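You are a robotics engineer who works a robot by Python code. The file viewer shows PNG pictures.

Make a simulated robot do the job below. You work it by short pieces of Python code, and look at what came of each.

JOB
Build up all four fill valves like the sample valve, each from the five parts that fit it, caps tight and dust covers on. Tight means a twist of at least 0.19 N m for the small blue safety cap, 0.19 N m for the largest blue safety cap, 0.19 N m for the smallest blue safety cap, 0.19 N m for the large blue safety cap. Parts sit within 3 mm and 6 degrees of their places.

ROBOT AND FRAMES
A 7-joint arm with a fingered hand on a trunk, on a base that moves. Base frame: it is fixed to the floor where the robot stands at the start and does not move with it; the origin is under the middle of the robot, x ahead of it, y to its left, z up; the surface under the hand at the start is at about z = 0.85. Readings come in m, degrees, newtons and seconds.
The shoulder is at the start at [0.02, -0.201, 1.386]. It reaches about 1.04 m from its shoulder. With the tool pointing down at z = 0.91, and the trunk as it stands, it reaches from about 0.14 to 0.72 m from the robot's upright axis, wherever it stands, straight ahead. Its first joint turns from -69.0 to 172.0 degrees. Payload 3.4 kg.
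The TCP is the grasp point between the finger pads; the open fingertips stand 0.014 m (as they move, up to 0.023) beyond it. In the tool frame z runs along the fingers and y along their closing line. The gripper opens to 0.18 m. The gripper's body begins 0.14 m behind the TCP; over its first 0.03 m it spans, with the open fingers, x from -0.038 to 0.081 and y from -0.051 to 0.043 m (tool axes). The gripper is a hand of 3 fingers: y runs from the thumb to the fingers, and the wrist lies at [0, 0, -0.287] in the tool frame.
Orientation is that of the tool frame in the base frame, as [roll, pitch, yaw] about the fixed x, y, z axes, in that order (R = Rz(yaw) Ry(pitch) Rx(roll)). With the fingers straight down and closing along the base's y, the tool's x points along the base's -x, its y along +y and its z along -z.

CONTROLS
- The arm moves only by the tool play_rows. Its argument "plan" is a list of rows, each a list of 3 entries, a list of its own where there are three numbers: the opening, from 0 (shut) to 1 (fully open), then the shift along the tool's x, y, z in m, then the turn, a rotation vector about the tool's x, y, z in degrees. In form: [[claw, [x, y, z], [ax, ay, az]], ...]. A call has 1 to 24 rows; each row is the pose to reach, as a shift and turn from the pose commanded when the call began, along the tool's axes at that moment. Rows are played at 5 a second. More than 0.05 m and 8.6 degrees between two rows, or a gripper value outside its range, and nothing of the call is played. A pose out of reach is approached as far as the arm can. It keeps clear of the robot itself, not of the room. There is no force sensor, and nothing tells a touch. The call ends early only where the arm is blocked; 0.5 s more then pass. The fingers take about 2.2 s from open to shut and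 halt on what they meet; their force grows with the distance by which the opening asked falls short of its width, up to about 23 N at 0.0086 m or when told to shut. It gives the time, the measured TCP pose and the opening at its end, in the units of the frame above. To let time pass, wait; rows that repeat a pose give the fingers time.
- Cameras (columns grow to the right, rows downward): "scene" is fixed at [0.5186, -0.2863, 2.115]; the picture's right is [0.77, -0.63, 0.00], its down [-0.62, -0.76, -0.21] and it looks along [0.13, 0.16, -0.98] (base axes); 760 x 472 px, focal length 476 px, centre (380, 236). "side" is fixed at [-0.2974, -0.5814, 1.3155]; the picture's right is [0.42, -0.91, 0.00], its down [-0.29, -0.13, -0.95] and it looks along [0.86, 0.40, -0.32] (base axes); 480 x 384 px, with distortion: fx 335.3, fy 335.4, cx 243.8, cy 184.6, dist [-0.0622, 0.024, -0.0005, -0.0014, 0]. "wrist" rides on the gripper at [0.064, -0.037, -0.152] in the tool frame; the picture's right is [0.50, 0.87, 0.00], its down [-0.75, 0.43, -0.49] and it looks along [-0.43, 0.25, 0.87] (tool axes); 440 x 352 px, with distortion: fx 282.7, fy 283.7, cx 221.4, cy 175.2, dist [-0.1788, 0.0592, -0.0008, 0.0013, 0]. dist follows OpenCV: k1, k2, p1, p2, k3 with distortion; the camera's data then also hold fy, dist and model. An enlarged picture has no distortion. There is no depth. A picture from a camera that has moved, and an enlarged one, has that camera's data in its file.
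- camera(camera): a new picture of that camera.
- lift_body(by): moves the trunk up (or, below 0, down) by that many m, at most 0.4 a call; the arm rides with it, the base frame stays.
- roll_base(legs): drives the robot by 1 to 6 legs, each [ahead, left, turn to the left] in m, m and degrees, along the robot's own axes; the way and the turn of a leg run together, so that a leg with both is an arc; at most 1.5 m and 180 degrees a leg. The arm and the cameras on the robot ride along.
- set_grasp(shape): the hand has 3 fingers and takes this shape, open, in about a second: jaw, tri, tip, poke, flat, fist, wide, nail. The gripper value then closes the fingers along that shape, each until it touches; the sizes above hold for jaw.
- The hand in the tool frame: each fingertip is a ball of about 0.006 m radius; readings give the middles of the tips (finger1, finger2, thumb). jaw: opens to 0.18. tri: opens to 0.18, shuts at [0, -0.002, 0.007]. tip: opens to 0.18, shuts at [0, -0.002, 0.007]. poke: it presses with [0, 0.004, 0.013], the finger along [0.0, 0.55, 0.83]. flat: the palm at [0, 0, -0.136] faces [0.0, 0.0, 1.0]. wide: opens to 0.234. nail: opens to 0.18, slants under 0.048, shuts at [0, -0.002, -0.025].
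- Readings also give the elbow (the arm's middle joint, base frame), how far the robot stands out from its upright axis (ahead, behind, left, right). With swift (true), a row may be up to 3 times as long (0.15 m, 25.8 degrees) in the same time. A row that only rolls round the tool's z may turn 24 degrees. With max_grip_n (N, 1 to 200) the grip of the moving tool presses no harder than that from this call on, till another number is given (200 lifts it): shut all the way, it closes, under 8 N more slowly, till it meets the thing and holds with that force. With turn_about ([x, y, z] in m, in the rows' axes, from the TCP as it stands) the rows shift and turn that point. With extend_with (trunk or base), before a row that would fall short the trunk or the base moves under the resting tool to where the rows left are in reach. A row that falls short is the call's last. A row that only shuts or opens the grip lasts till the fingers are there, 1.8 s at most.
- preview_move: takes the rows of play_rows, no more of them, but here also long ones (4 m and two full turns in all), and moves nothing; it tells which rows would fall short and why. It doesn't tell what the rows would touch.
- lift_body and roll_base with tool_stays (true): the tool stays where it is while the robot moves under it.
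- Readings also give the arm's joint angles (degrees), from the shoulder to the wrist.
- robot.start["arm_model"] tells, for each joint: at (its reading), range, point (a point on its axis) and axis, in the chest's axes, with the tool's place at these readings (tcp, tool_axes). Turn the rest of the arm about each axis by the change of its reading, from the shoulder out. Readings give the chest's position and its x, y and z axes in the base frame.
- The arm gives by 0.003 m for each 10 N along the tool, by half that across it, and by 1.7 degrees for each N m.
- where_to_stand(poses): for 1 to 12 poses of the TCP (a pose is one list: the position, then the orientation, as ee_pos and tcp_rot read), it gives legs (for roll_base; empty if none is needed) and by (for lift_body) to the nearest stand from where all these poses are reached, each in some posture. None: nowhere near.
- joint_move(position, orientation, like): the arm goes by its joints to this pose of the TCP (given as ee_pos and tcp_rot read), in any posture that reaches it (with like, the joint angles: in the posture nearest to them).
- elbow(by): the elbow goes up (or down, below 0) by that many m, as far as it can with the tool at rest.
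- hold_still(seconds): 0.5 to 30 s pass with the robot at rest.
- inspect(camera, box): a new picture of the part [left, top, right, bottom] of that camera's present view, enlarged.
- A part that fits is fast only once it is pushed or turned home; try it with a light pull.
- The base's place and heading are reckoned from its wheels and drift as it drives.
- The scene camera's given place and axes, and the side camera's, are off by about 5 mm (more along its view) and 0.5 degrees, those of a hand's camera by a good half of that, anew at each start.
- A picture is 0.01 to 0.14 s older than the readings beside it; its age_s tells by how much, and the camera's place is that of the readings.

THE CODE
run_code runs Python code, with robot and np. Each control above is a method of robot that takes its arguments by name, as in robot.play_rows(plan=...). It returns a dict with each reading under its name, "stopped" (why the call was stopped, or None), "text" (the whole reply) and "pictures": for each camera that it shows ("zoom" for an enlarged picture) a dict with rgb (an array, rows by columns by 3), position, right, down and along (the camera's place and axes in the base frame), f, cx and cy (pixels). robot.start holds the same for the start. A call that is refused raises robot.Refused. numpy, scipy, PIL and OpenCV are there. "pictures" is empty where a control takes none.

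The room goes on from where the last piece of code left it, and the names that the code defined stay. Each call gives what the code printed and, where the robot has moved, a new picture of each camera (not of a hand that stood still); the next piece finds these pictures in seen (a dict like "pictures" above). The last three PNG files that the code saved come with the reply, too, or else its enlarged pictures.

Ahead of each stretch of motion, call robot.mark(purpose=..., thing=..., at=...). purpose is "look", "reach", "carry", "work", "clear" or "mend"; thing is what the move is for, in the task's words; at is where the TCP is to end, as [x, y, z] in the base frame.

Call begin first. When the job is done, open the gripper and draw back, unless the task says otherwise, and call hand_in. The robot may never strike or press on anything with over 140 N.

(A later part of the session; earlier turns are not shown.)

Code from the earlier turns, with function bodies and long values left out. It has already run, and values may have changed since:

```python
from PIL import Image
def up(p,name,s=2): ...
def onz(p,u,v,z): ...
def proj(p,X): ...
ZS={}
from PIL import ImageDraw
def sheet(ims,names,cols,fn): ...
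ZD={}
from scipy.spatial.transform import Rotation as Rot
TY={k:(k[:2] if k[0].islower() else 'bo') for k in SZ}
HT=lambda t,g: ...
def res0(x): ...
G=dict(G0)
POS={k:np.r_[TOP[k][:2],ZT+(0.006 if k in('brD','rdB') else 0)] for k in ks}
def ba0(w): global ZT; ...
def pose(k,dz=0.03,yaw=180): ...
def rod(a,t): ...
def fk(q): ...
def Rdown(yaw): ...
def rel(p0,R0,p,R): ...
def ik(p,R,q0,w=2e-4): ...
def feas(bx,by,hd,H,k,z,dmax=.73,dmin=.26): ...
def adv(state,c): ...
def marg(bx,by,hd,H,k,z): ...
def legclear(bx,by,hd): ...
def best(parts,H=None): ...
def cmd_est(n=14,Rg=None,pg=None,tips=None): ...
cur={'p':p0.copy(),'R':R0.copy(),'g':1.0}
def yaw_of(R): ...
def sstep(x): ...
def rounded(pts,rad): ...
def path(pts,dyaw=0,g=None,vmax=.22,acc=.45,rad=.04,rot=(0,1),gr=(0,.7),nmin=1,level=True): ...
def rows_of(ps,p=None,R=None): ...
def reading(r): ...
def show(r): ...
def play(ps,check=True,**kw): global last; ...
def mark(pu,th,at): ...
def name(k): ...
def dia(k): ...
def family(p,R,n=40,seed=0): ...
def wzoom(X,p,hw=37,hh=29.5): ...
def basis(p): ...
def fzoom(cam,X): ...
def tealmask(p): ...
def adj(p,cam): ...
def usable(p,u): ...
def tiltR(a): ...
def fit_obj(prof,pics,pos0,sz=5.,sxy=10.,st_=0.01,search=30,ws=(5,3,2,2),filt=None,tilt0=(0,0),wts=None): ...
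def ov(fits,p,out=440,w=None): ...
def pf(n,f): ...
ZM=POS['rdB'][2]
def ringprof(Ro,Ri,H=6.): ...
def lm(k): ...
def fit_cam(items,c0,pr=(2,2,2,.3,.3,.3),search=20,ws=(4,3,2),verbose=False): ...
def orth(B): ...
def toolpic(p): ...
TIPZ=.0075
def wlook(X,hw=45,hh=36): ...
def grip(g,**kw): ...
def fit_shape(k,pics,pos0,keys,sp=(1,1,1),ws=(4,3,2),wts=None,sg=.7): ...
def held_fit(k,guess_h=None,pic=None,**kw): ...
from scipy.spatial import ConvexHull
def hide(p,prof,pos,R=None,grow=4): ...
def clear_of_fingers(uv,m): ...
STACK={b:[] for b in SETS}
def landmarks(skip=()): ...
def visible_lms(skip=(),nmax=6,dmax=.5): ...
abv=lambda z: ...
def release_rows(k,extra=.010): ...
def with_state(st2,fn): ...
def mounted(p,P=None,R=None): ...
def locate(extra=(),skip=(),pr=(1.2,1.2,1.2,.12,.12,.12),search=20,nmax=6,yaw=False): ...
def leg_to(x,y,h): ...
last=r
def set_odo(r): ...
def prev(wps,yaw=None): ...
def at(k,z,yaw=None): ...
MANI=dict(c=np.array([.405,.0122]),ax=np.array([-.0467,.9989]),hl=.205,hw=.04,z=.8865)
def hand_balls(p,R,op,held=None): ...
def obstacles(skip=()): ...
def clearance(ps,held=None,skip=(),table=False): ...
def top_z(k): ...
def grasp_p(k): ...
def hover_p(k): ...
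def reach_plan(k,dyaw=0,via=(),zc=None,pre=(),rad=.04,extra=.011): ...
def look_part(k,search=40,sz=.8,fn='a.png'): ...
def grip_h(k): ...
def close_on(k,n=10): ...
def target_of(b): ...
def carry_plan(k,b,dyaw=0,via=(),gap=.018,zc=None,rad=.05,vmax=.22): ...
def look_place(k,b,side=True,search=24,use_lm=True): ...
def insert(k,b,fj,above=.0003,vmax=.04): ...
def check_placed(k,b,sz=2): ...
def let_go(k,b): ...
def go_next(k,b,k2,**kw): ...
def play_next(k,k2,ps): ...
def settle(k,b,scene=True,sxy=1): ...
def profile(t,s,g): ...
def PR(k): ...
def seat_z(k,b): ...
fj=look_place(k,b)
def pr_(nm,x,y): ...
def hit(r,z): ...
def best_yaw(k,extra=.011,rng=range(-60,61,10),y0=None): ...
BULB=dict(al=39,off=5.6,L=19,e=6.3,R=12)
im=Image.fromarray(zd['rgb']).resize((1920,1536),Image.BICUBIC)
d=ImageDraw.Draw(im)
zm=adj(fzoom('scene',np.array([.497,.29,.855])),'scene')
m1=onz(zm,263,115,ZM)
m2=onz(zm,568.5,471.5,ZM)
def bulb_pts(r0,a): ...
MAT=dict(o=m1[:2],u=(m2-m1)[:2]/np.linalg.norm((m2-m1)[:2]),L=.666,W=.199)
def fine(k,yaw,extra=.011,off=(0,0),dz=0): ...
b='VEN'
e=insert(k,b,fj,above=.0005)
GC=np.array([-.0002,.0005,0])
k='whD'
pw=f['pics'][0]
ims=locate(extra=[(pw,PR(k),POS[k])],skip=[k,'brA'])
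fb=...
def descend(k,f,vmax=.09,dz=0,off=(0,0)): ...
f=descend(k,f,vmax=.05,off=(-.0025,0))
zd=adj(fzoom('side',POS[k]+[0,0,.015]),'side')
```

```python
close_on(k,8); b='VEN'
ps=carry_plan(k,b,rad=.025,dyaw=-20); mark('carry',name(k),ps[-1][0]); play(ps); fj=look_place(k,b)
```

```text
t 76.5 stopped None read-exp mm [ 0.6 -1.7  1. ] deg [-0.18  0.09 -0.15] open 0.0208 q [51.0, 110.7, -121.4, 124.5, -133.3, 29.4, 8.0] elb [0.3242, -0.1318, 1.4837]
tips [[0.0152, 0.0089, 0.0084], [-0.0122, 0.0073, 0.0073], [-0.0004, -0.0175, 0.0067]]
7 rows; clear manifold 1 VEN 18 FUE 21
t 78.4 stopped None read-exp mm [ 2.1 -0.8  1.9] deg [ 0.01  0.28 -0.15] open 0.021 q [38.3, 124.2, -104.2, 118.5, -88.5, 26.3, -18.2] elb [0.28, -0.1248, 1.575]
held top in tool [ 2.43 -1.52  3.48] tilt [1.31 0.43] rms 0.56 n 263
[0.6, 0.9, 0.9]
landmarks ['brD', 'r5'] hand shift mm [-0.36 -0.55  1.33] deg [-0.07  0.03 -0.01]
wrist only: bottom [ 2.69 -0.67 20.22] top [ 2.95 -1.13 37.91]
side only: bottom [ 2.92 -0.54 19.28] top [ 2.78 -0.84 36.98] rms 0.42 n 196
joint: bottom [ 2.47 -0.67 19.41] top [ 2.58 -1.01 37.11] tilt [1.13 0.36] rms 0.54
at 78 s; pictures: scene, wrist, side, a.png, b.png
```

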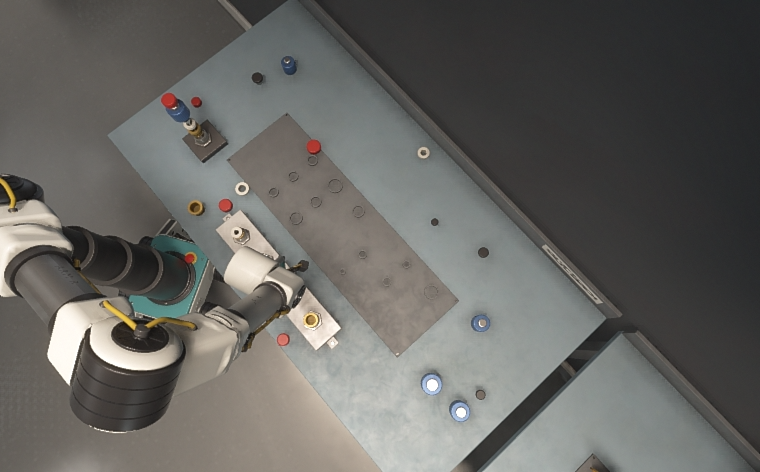

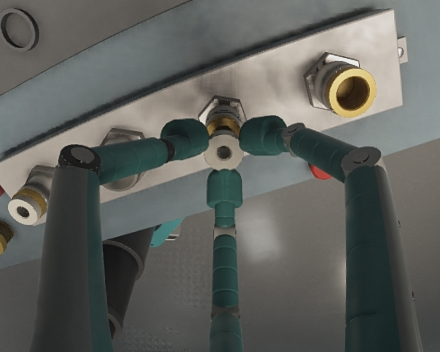

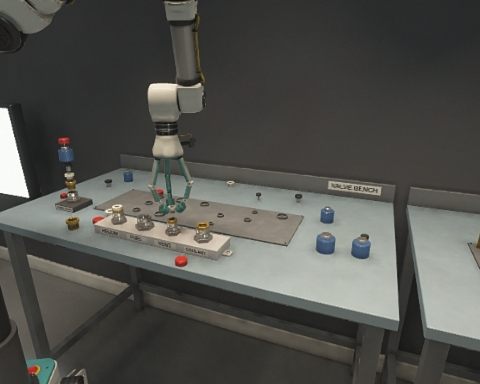

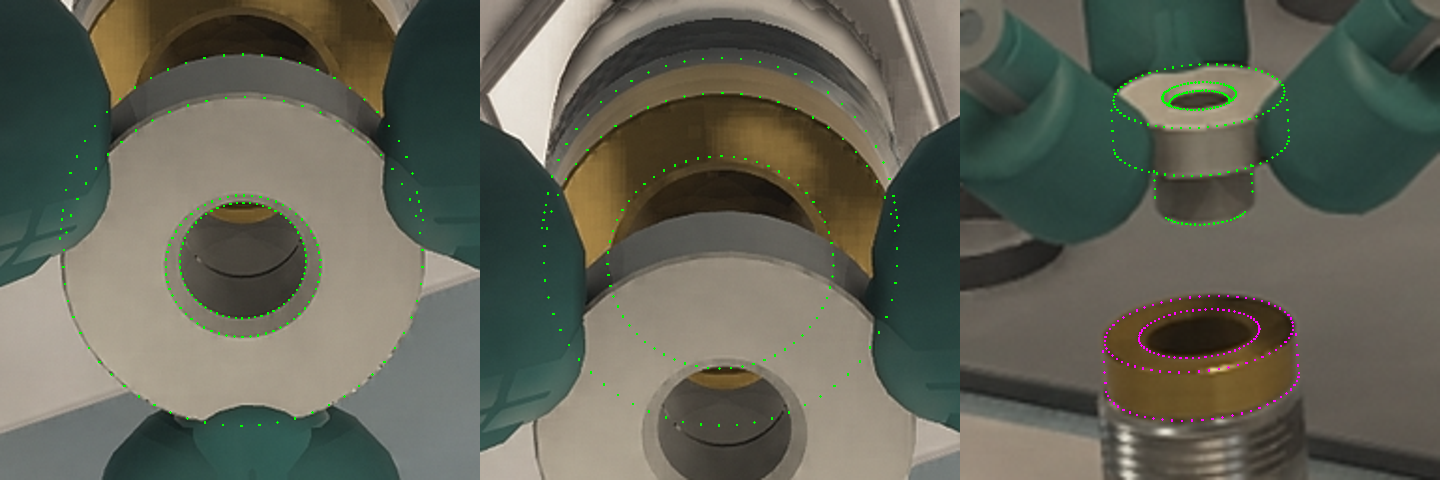

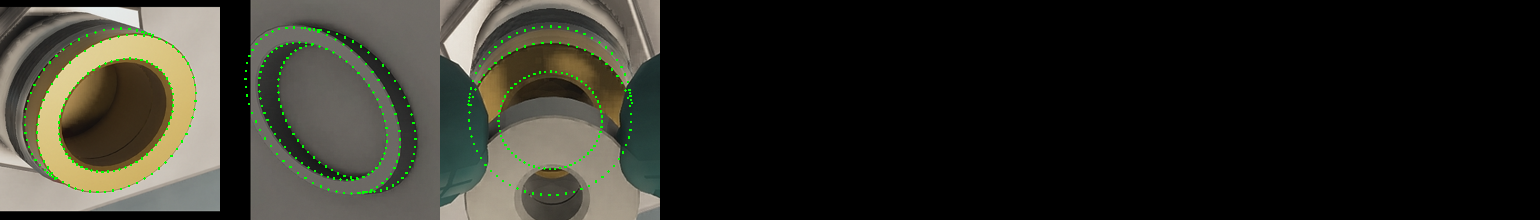

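```python
def let_go(k,b):
    POS[k]=np.r_[POS[target_of(b)][:2],seat_z(k,b)]; STACK[b].append(k)
    return release_rows(k,.012)[0]
e=insert(k,b,fj,above=.0004)
if abs(e[2])<2:
    ps=go_next(k,b,'brC',dyaw=298-yaw_of(cur['R'])%360,zc=.972); play_next(k,'brC',ps); f=look_part('brC'); settle(k,b)
```

```text
insert by [ -2.5    0.77 -28.59]
t 80.1 stopped None read-exp mm [-0.2  0.5 -0.3] deg [ 0.08  0.21 -0.15] open 0.0213 q [37.8, 119.7, -106.2, 116.2, -93.0, 23.4, -13.2] elb [0.303, -0.1271, 1.5548]
in place, side view: off seat mm [ 0.11 -0.36 -0.09] rms 0.35 n 153
13 rows; clear HEL 14 brC 19 COO 29 | own stack VEN 3 HEL 14 brC 19
t 81.3 stopped None read-exp mm [0.7 0.2 0.6] deg [ 0.08  0.21 -0.15] open 0.0377 q [37.8, 119.7, -106.3, 116.2, -93.0, 23.4, -13.2] elb [0.303, -0.1271, 1.5548]
t 85.0 stopped None read-exp mm [1.9 1.3 0.3] deg [ 0.31  0.28 -0.15] open 0.0496 q [48.7, 70.1, -92.4, 136.2, -130.7, 73.2, 79.6] elb [0.4869, 0.006, 1.3229]
brC seen - mapped mm [-0.6   0.25  0.52] rms 0.47 n 205
whD sits: top - body axis mm [ 0.39 -0.64] top z 931.20 dz -0.20 tilt [ 0.4 -0.3] rms 0.55
at 85 s; pictures: scene, wrist, side, a.png, c.png
```

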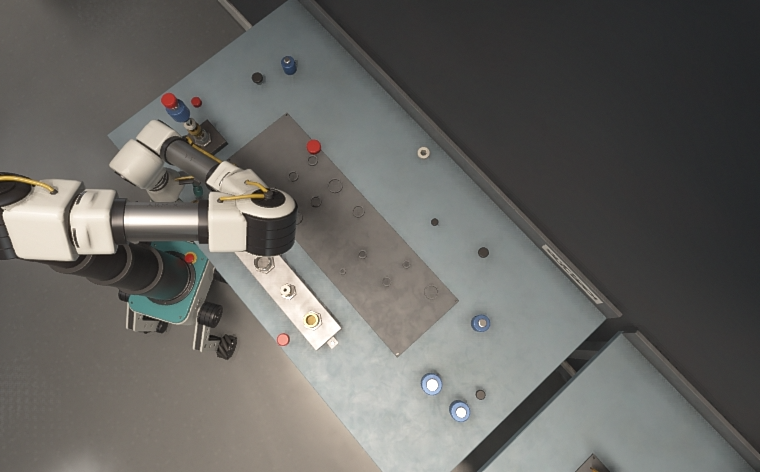

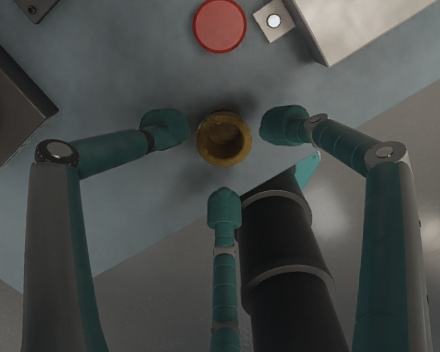

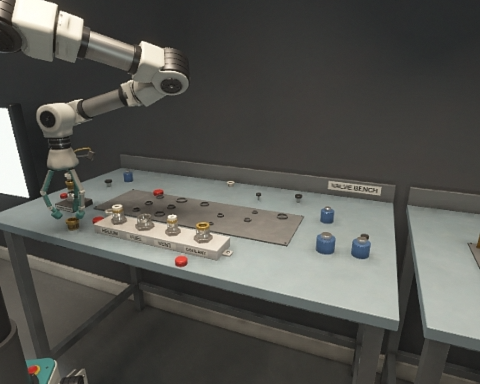

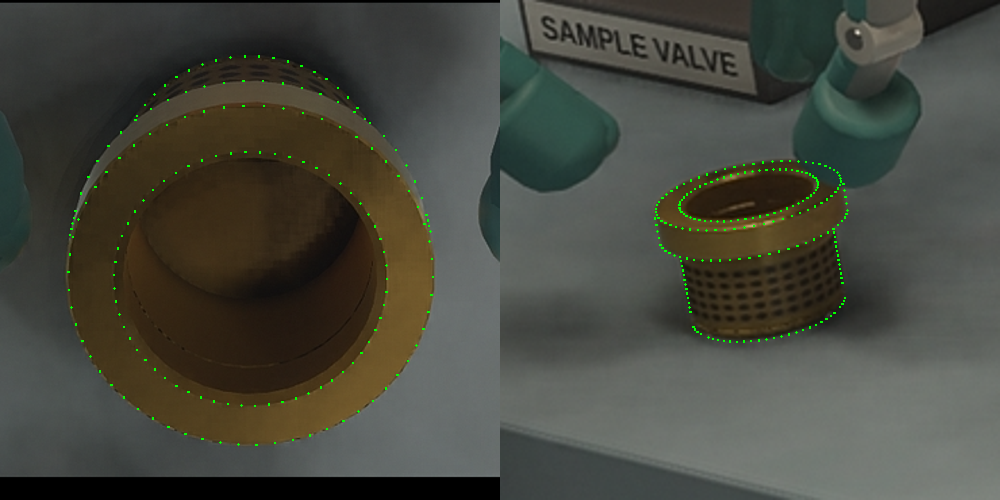

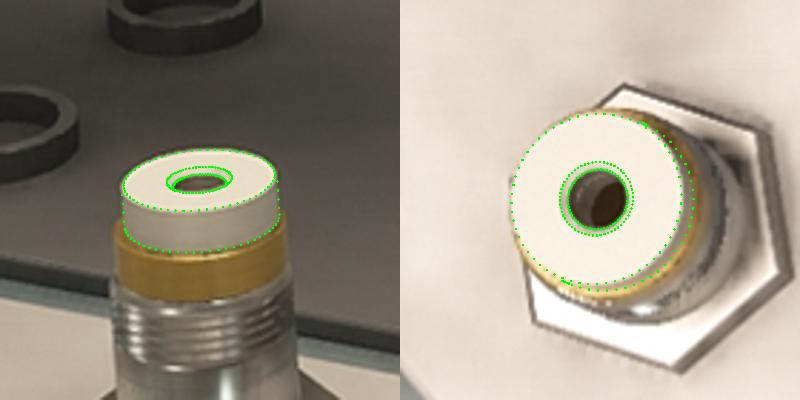

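```python
k='brC'; descend(k,f); close_on(k,8); b='FUE'
ps=carry_plan(k,b,via=[(.405,.19)],rad=.07); mark('carry',name(k),ps[-1][0]); play(ps); fj=look_place(k,b)
```

```text
clear brC 5.6 table 16.2 tab 28.8 manifold 29.6
t 86.3 stopped None read-exp mm [0.5 1.  2. ] deg [ 0.17  0.32 -0.15] open 0.0496 q [46.4, 68.4, -93.1, 133.0, -133.2, 71.2, 79.7] elb [0.487, 0.0118, 1.3107]
at the grasp: seen - expected [ 0.04 -0.39 -0.27] rms 0.54 n 221
t 87.6 stopped None read-exp mm [0.6 1.1 1.7] deg [ 0.17  0.32 -0.15] open 0.0364 q [46.4, 68.3, -93.2, 133.0, -133.3, 71.2, 79.7] elb [0.4884, 0.0135, 1.3118]
tips [[0.02, 0.0123, 0.006], [-0.021, 0.0122, 0.0064], [0.0, -0.0231, 0.006]]
10 rows; clear HEL 14 FUE 18 manifold 33
t 90.8 stopped None read-exp mm [-0.7  1.5  1. ] deg [ 0.09  0.05 -0.15] open 0.0359 q [46.6, 118.1, -98.7, 130.1, -108.8, 41.4, 25.9] elb [0.2995, -0.1306, 1.5317]
held top in tool [-0.05  0.83  3.81] tilt [ 0.19 -0.57] rms 0.74 n 198
[0.7, 0.6, 0.9, 0.6, 1.0, 0.9]
landmarks ['whD', 'whA', 'r5', 'rdD', 'r2'] hand shift mm [-0.66  0.92  0.14] deg [-0.08  0.12  0.17]
wrist only: bottom [-0.66  0.67 18.54] top [-0.81  0.58 49.23]
side only: bottom [-1.01  1.22 17.57] top [-0.96  1.24 48.26] rms 0.86 n 186
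joint: bottom [-1.    0.84 17.96] top [-1.13  0.71 48.66] tilt [ 0.24 -0.25] rms 0.63
at 91 s; pictures: scene, wrist, side, a.png, b.png
```

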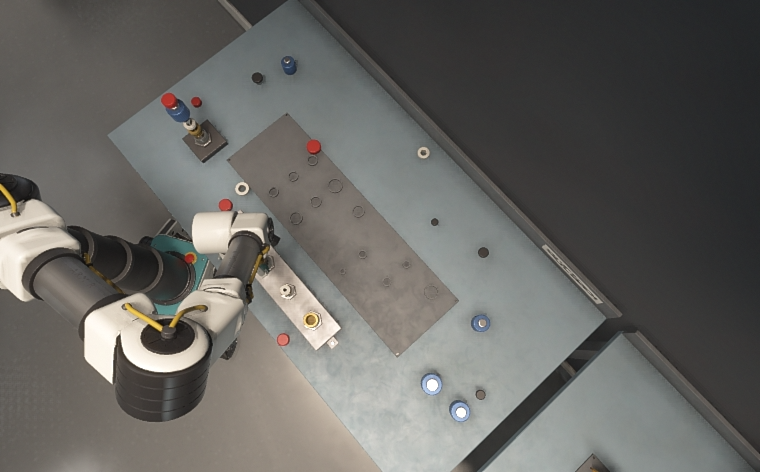

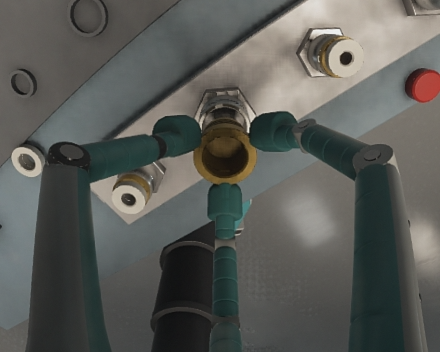

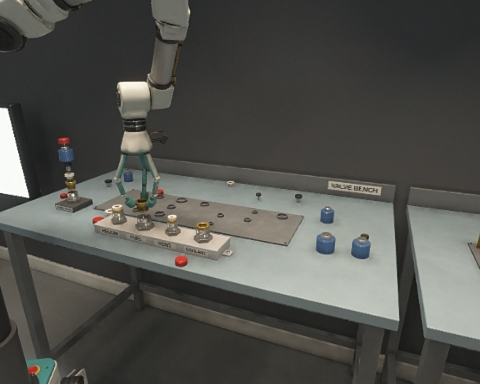

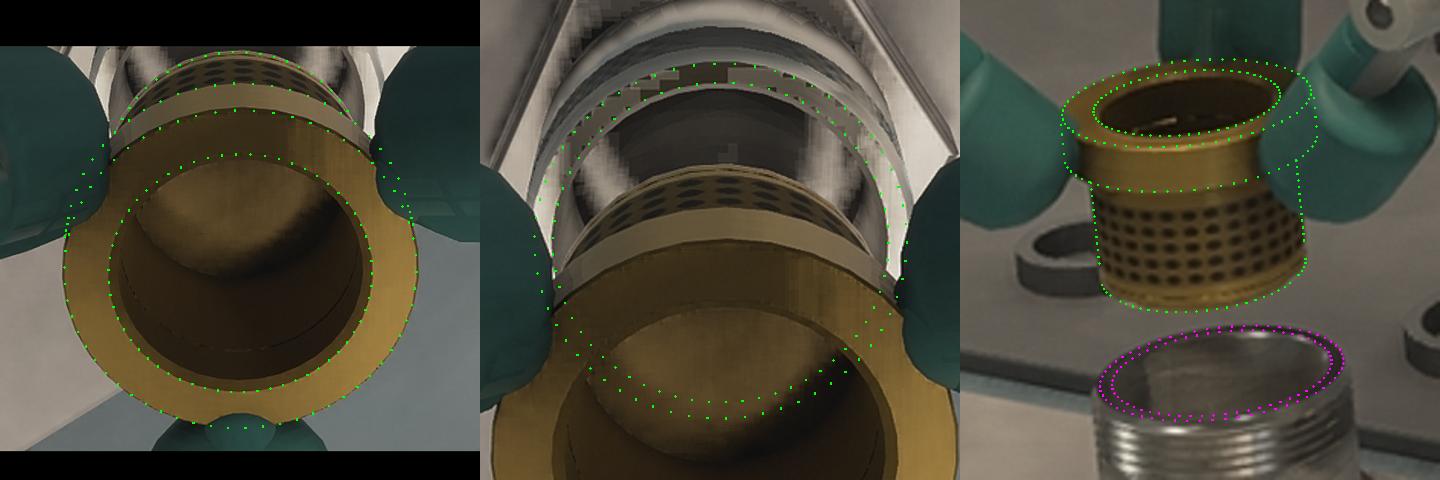

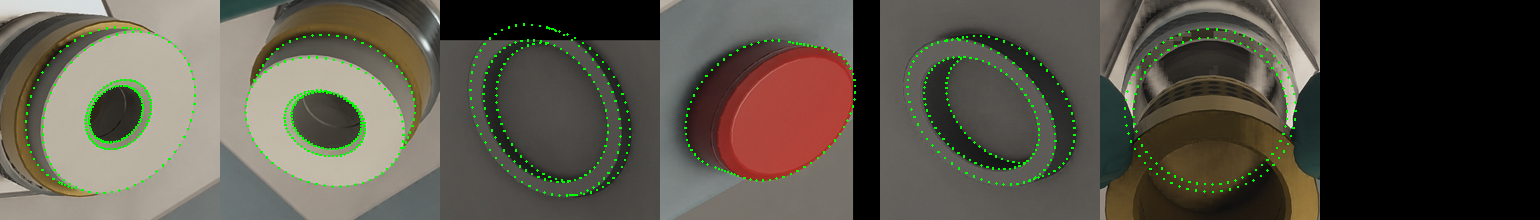

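```python
TILT=np.zeros(3)
def path(pts,dyaw=0,g=None,vmax=.22,acc=.45,rad=.04,rot=(0,1),gr=(0,.7),nmin=1):
    C,s=rounded([cur['p']]+list(pts),rad); L=s[-1]
    T=L/vmax+vmax/acc if L>vmax**2/acc else 2*np.sqrt(L/acc)
    y0=yaw_of(cur['R']); g0=cur['g']; g=g0 if g is None else g
    tilt=Rot.from_matrix(cur['R']@Rdown(y0).T).as_rotvec()
    n=max(nmin,int(np.ceil(T/.2)))
    while True:
        ta=min(vmax/acc,T/2)/T; out=[]
        for i in range(1,n+1):
            t=i/n
            f=(t*t/(2*ta) if t<ta else (t-ta/2 if t<1-ta else 1-ta-(1-t)**2/(2*ta)))/(1-ta)
            p=np.array([np.interp(f*L,s,C[:,j]) for j in range(3)])
            x=np.clip((t-rot[0])/(rot[1]-rot[0]),0,1); b=.2
            w=(x*x/(2*b) if x<b else (x-b/2 if x<1-b else 1-b-(1-x)**2/(2*b)))/(1-b)
            R=Rot.from_rotvec(tilt*(1-w)+TILT*w).as_matrix()@Rdown(y0+dyaw*w)
            out.append((p,R,g0+(g-g0)*float(np.clip((t-gr[0])/(gr[1]-gr[0]),0,1))))
        Rs=[cur['R']]+[o[1] for o in out]
        if max(np.degrees(Rot.from_matrix(a.T@b).magnitude()) for a,b in zip(Rs,Rs[1:]))<8.3: return out
        n+=1
e=insert(k,b,fj,above=.0003)
if abs(e[2])<2:
    az=np.radians(288-270); TILT=np.radians(2)*np.array([np.sin(az),-np.cos(az),0])
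    print('check: lifts the side at',Rot.from_rotvec(TILT).apply([np.cos(az),np.sin(az),0]).round(3))
    ps=go_next(k,b,'whC',dyaw=288-yaw_of(cur['R'])%360,zc=.972,extra=.009); play_next(k,'whC',ps); f=look_part('whC')
```

```text
insert by [  1.04  -0.8  -40.41]
t 92.8 stopped None read-exp mm [0.1 0.2 0. ] deg [ 0.09  0.05 -0.15] open 0.0359 q [46.5, 112.0, -102.7, 126.0, -114.3, 38.5, 31.1] elb [0.3298, -0.1337, 1.506]
in place, side view: off seat mm [ 0.1  -0.15  0.1 ] rms 0.56 n 122
check: lifts the side at [0.95  0.309 0.035]
10 rows; clear HEL 10 whC 17 manifold 20 | own stack FUE 5 HEL 10 whC 17
t 94.0 stopped None read-exp mm [ 0.1  0.2 -0.2] deg [ 0.09  0.05 -0.15] open 0.0518 q [46.5, 111.9, -102.7, 126.1, -114.5, 38.5, 31.2] elb [0.3298, -0.1337, 1.506]
t 97.2 stopped None read-exp mm [ 1.   0.4 -0.8] deg [-0.03  0.1  -0.25] open 0.0459 q [54.9, 78.8, -92.8, 121.2, -119.6, 62.2, 67.5] elb [0.4739, -0.0285, 1.3638]
whC seen - mapped mm [-0.25 -0.13  0.66] rms 0.54 n 288
at 97 s; pictures: scene, wrist, side, c.png, a.png
```

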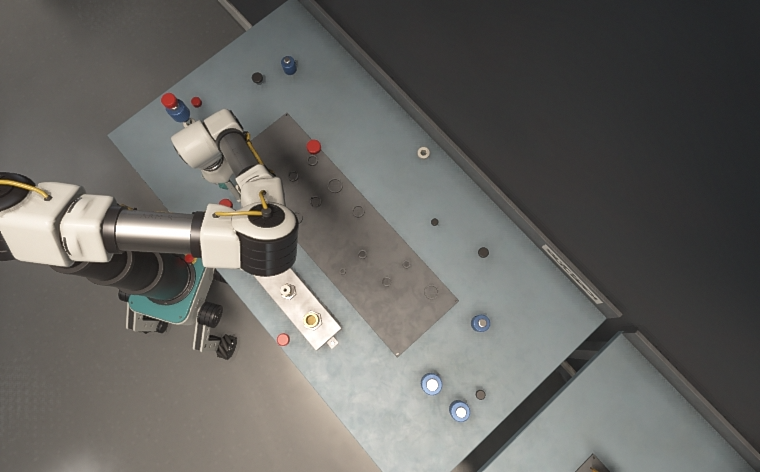

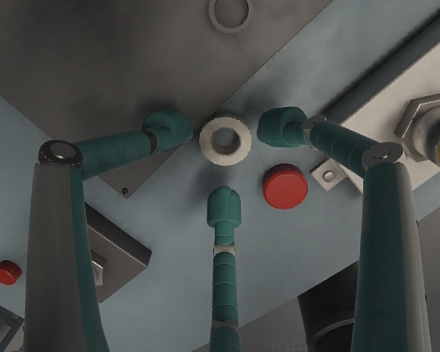

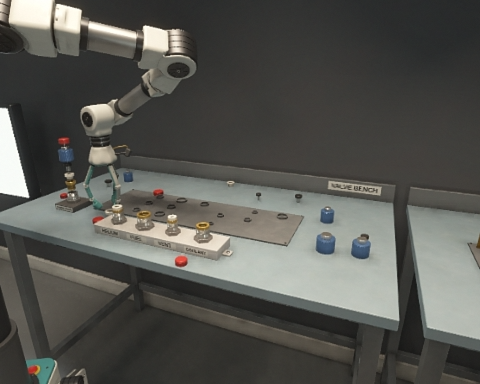

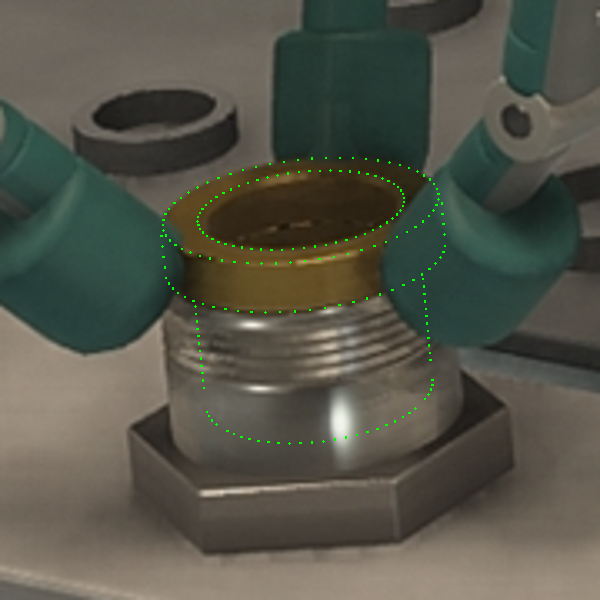

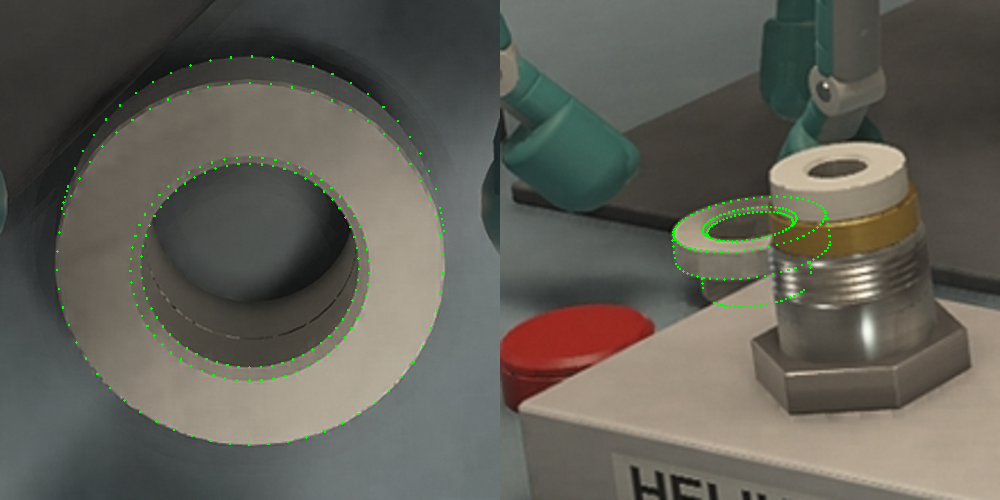

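```python
k='whC'; pw=f['pics'][0]
ims=locate(extra=[(pw,PR(k),POS[k])],skip=[k])
f=fit_obj(PR(k),[mounted(pw)],POS[k],sz=.3,search=10); print((f['pos']-POS[k])*1000,f['rms'])
settle('brC','FUE',scene=False)
descend(k,f,vmax=.06,dz=.0009); print(last['fingertips']); close_on(k,8); b='FUE'
ps=carry_plan(k,b,via=[(.455,.15)],rad=.06); mark('carry',name(k),ps[-1][0]); play(ps); fj=look_place(k,b)
```

```text
[0.9, 0.9, 0.7]
landmarks ['r2', 'rdC'] hand shift mm [ 0.48 -0.08  0.11] deg [-0.02  0.01 -0.02]
[ 0.20401897 -0.19900257  0.70374409] 0.5281977855481447
brC sits: top - body axis mm [-0.01  0.  ] top z 923.28 dz -0.12 tilt [ 0.1 -0.3] rms 0.92
clear mat -1.7 table 4.3 whC 4.6 manifold 16.5
t 98.4 stopped None read-exp mm [ 0.2 -0.1  2.8] deg [-0.03  0.1  -0.25] open 0.0459 q [52.8, 77.0, -93.5, 118.6, -121.4, 60.0, 67.9] elb [0.4721, -0.0191, 1.3563]
at the grasp: seen - expected [ 0.22  0.9  -1.18] rms 0.53 n 290
[[0.0262, 0.0154, 0.0065], [-0.0267, 0.0151, 0.0072], [0.0004, -0.0292, 0.0074]]
t 100.0 stopped None read-exp mm [ 0.2 -0.2  2.4] deg [-0.03  0.1  -0.25] open 0.0324 q [52.8, 77.0, -93.5, 118.6, -121.5, 59.9, 68.0] elb [0.4721, -0.0191, 1.3563]
tips [[0.0181, 0.0107, 0.008], [-0.0204, 0.0115, 0.0068], [0.0001, -0.0216, 0.0068]]
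10 rows; clear FUE 18 rdC 18 manifold 19
t 103.2 stopped None read-exp mm [ 0.5 -0.7  2.7] deg [ 0.13 -0.06 -0.25] open 0.0323 q [49.6, 119.3, -101.9, 130.6, -111.7, 40.3, 36.6] elb [0.289, -0.1384, 1.533]
held top in tool [-0.65 -0.24  5.3 ] tilt [-0.2  -1.06] rms 0.47 n 244
[0.7, 0.6, 1.0, 1.1, 1.2]
landmarks ['whD', 'whA', 'r5', 'r2'] hand shift mm [ 0.   -1.77  1.05] deg [-0.22  0.14  0.09]
wrist only: bottom [ 1.01 -1.21 18.04] top [ 0.73 -1.07 35.74]
side only: bottom [ 0.64 -0.87 17.27] top [ 0.32 -0.83 34.97] rms 0.49 n 157
joint: bottom [ 0.69 -0.78 17.26] top [ 0.49 -0.87 34.96] tilt [ 0.29 -0.65] rms 0.55
at 103 s; pictures: scene, wrist, side, c.png, a.png, b.png
```

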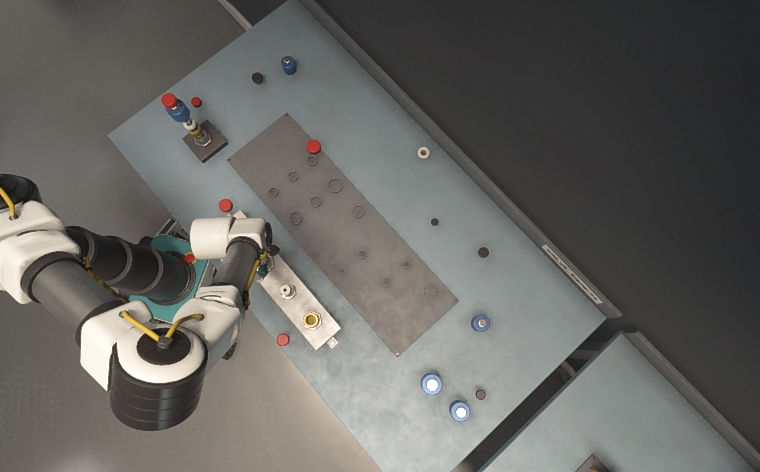

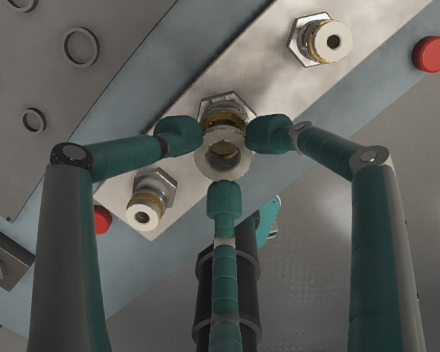

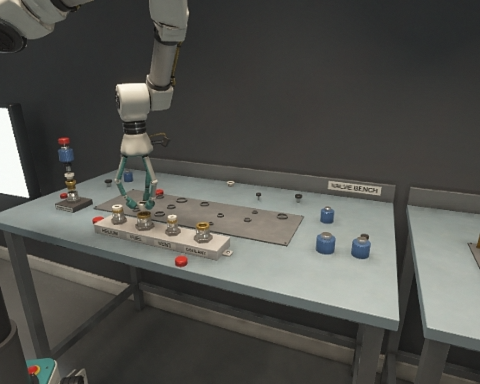

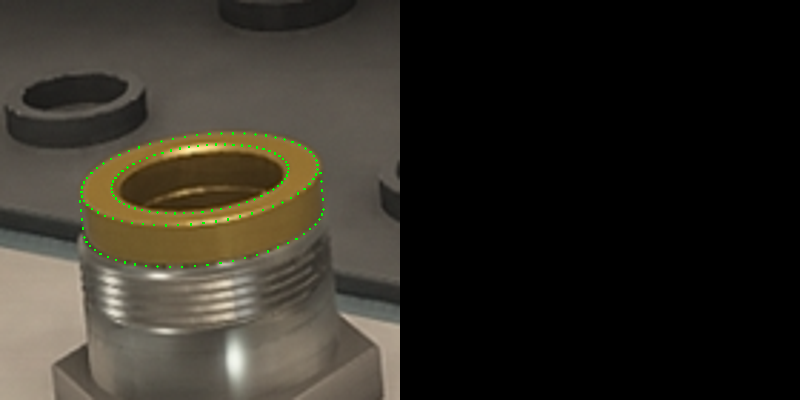

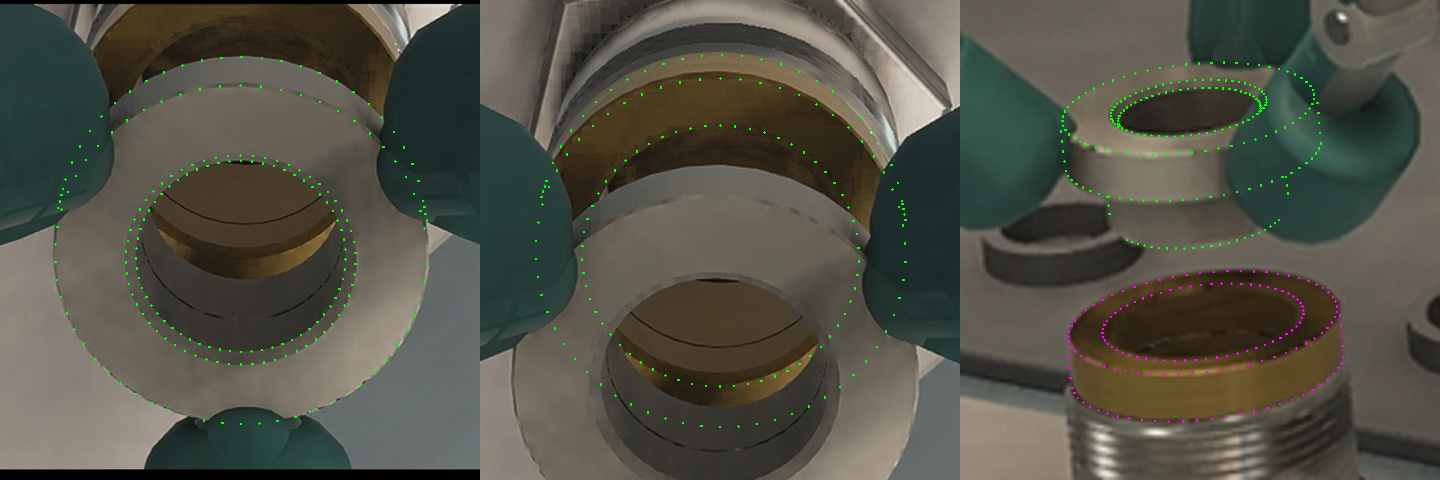

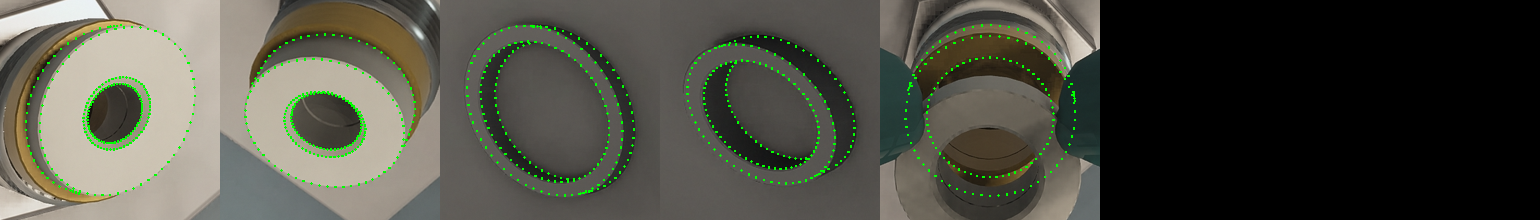

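```python
POS['brC']=POS['brC']+[.0003,-.00027,0]
e=insert(k,b,fj,above=.0002)
if abs(e[2])<2:
    TILT=np.zeros(3)
    ps=go_next(k,b,'bkA',dyaw=305-yaw_of(cur['R'])%360); play_next(k,'bkA',ps); f=look_part('bkA'); settle(k,b)
```

```text
insert by [ -0.33   0.53 -26.64]
t 104.6 stopped None read-exp mm [ 0.5  2.2 -0.5] deg [ 0.13 -0.06 -0.25] open 0.0318 q [50.1, 115.0, -105.0, 128.4, -116.2, 38.9, 41.2] elb [0.3092, -0.135, 1.5113]
in place, side view: off seat mm [-0.21  0.43  0.58] rms 0.41 n 140
17 rows; clear HEL 18 bkA 19 VEN 25 | own stack FUE 3 HEL 18 bkA 19
t 105.8 stopped None read-exp mm [ 0.6  1.8 -0.2] deg [ 0.13 -0.06 -0.25] open 0.0489 q [50.1, 114.9, -105.0, 128.3, -116.2, 38.8, 41.1] elb [0.3087, -0.1383, 1.5108]
t 110.3 stopped None read-exp mm [0.3 0.2 1.3] deg [ 0.02  0.14 -0.25] open 0.0425 q [65.9, 38.9, -82.5, 61.9, -103.3, 74.5, 23.8] elb [0.5496, 0.2193, 1.3]
bkA seen - mapped mm [ 0.27 -0.05  1.3 ] rms 0.53 n 97
whC sits: top - body axis mm [0.72 0.89] top z 931.30 dz -0.10 tilt [ 0.3 -0.2] rms 0.53
at 110 s; pictures: scene, wrist, side, a.png, c.png
```

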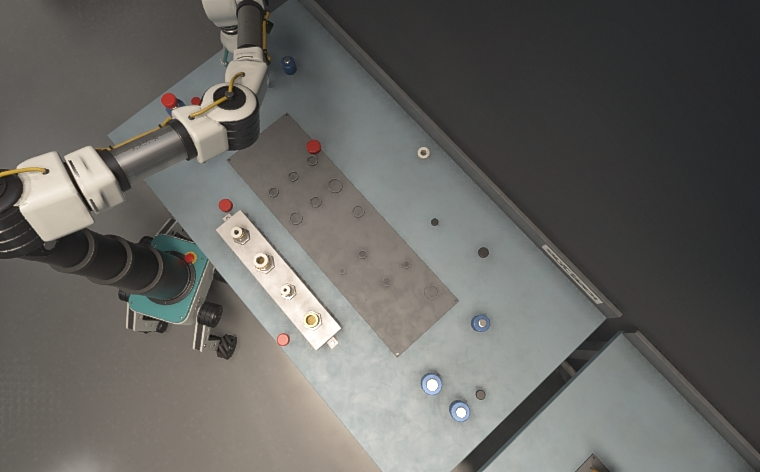

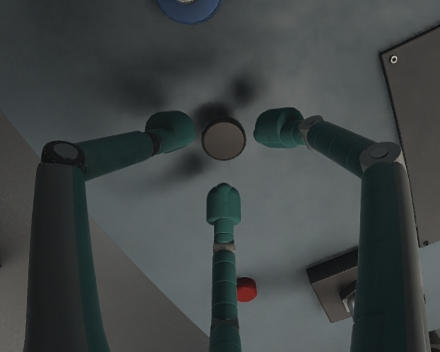

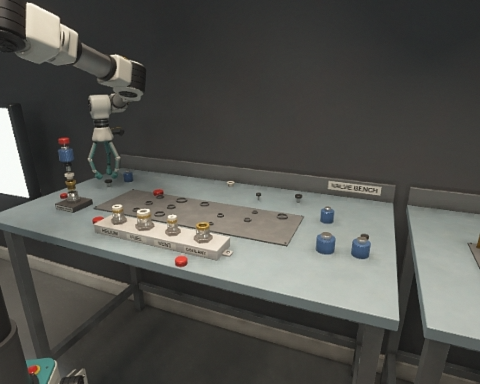

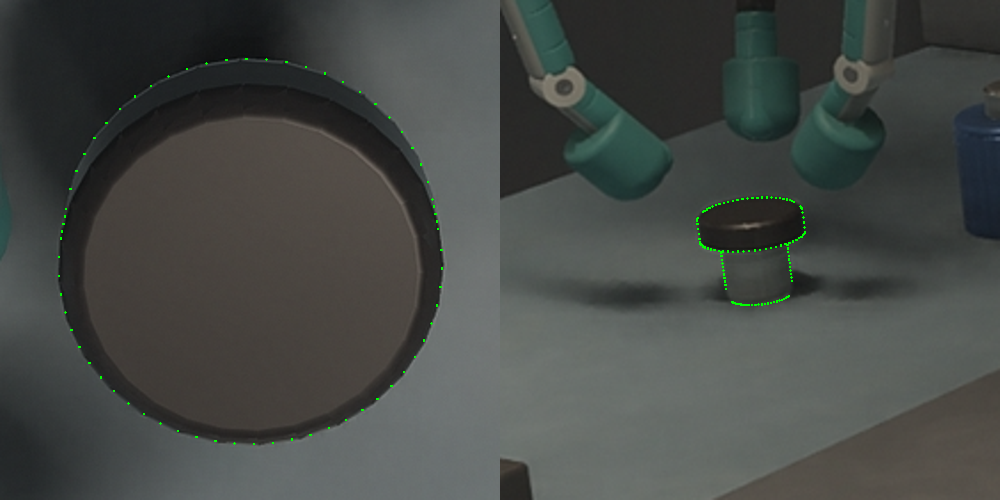

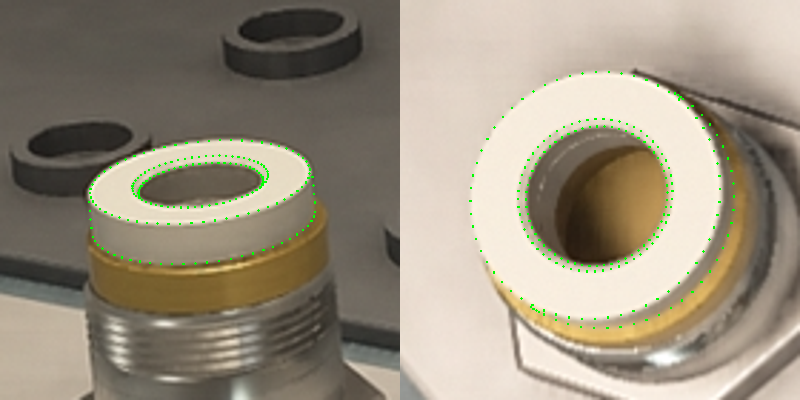

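```python
_profile3=profile
def profile(t,s,g):
    P,c,l=_profile3(t,s,g)
    if t=='bk': c=[1,4,5,6]
    return P,c,l
k='bkA'; pw=f['pics'][0]; G.update(bkC=1.9,bkRf=9.95)
f=fit_obj(PR(k),[pw],POS[k],sz=.2,search=10)
gg,fs=fit_shape(k,[pw,adj(ZD['bkA'],'side'),adj(ZS['bkA'],'scene')],np.array([f['pos'],POS[k],POS[k]]),['bkRf','bkC','bkH','bkT','bkRs'],sp=np.array([(1,1,.4),(.2,.2,.1),(.2,.2,.1)]))
sheet([ov([f_],p,450) for f_,p in zip(fs,[pw,adj(ZD['bkA'],'side'),adj(ZS['bkA'],'scene')])],['']*3,3,'c.png')
G.update(gg)
def grip_h(k):
    return {'br':G['brH']-3.4,'wh':G['whH']-3.2,'bk':G['bkH']-4.9,'bl':24,'rd':11.5}[TY[k]]/1000
f=fit_obj(PR(k),[pw],POS[k],sz=.5,search=10); print((f['pos']-POS[k])*1000,f['rms'])
descend(k,f,vmax=.07); close_on(k,8); b='FUE'
ps=carry_plan(k,b); mark('carry',name(k),ps[-1][0]); play(ps); fj=look_place(k,b)
```

```text
{'bkRf': 9.92, 'bkC': 2.01, 'bkH': 29.2, 'bkT': 8.71, 'bkRs': 3.97} [[0.13, -0.11, -0.0], [-0.01, -0.03, -0.03], [0.03, 0.07, 0.01]] rms 0.5991973352767953
[-0.19548192  0.0764598  -0.02845076] 0.6721456459923209
clear bkA 5.5 table 13.2 blA 45.4 mat 82.7
t 111.7 stopped None read-exp mm [ 0.4  0.5 -0. ] deg [ 0.02  0.14 -0.25] open 0.0425 q [63.9, 37.3, -82.7, 58.6, -103.7, 72.1, 22.4] elb [0.544, 0.2242, 1.2876]
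at the grasp: seen - expected [ 0.17 -0.29  0.12] rms 0.67 n 221
t 113.1 stopped None read-exp mm [ 0.4  0.7 -0.2] deg [ 0.02  0.14 -0.25] open 0.028 q [63.9, 37.3, -82.7, 58.6, -103.7, 72.0, 22.4] elb [0.544, 0.2242, 1.2876]
tips [[0.018, 0.0095, 0.0068], [-0.0176, 0.0098, 0.0069], [0.0004, -0.0191, 0.0074]]
17 rows; clear FUE 18 HEL 42 blA 45
t 117.9 stopped None read-exp mm [0.5 1.  0.2] deg [ 0.08  0.06 -0.25] open 0.0276 q [53.3, 120.9, -100.9, 131.3, -106.8, 46.2, 15.6] elb [0.2748, -0.1414, 1.5247]
held top in tool [0.91 0.47 2.77] tilt [1.14 1.15] rms 0.83 n 172
[0.7, 1.0, 0.6, 0.8]
landmarks ['whD', 'r2', 'rdD'] hand shift mm [-0.19  0.96 -0.14] deg [-0.19  0.13  0.  ]
wrist only: bottom [-0.09  0.57 17.69] top [ 0.47  0.05 46.88]
side only: bottom [ 1.79  0.72 18.81] top [ 0.5   0.24 47.98] rms 0.91 n 126
joint: bottom [ 0.66  0.56 18.33] top [ 0.73 -0.08 47.52] tilt [1.26 0.14] rms 0.86
at 118 s; pictures: scene, wrist, side, c.png, a.png, b.png
```

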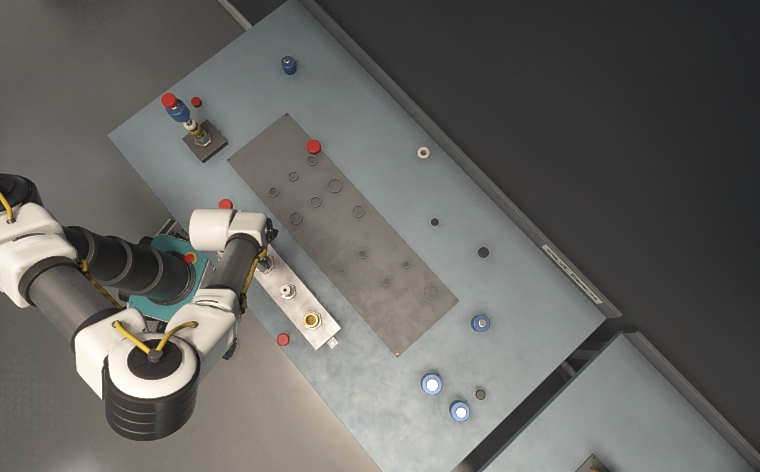

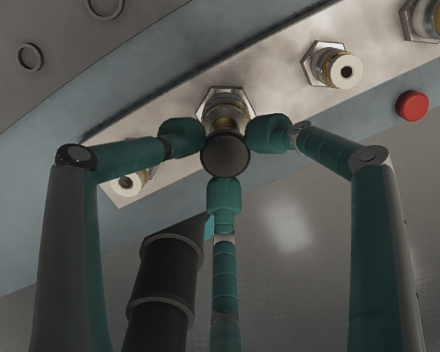

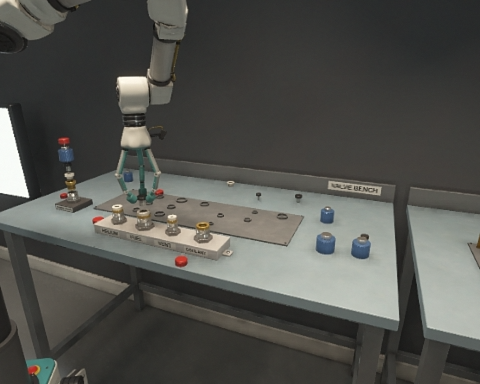

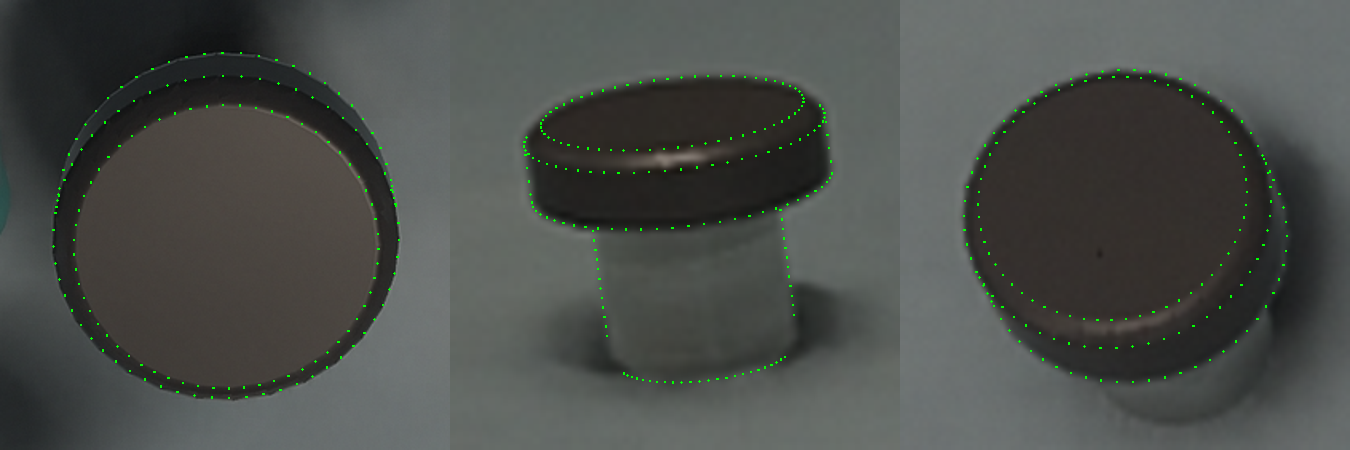

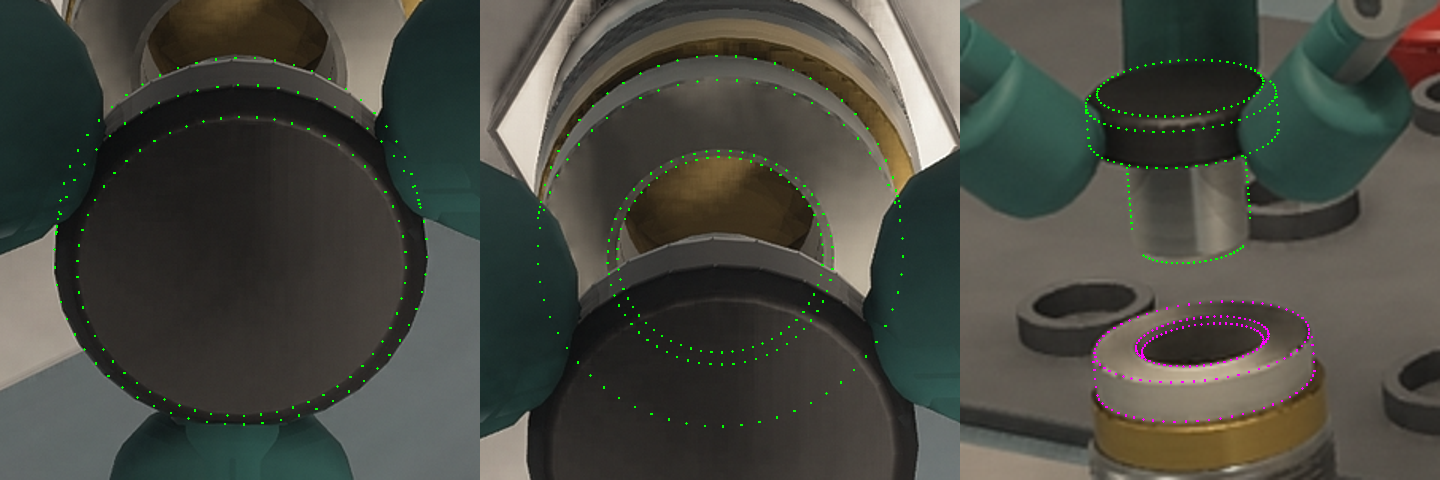

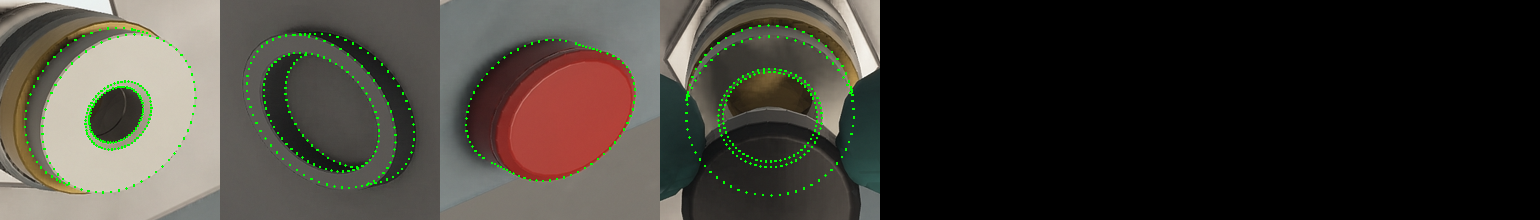

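```python
def seat_z(k,b): return {'br':.9234,'wh':.9314,'bk':.9404}[TY[k]]-HT(TY[k],G)
fj['pos'][:2]-=[.0002,0]
e=insert(k,b,fj,above=.0008)
def clear_up(k,b,h=.05):
    pre=let_go(k,b); tg=cur['p']+[0,0,h]
    ps=pre+with_state({'g':pre[0][2]},lambda:path([tg],vmax=.15))
    mark('clear',name(k),tg); play(ps)
if abs(e[2])<2.2:
    clear_up(k,b,.045); settle(k,b,scene=False)
    z=wlook(np.r_[POS[k][:2],top_z(k)]); up(z,'a.png',1)
```

```text
insert by [ -0.54  -0.37 -37.63]
t 119.7 stopped None read-exp mm [-0.2  1.3  0.9] deg [-0.06  0.08 -0.35] open 0.0275 q [53.2, 115.4, -105.3, 128.1, -112.2, 42.8, 20.5] elb [0.3029, -0.1402, 1.5079]
in place, side view: off seat mm [ 0.05 -0.02  0.83] rms 0.81 n 87
t 122.1 stopped None read-exp mm [ 0.6  1.2 -0.6] deg [-0.06  0.08 -0.25] open 0.0438 q [53.3, 122.0, -100.1, 131.9, -105.7, 46.8, 14.7] elb [0.2649, -0.1408, 1.527]
bkA sits: top - body axis mm [0.68 0.96] top z 940.42 dz 0.02 tilt [ 0.4 -0.1] rms 0.56
at 122 s; pictures: scene, wrist, side, c.png, a.png
```

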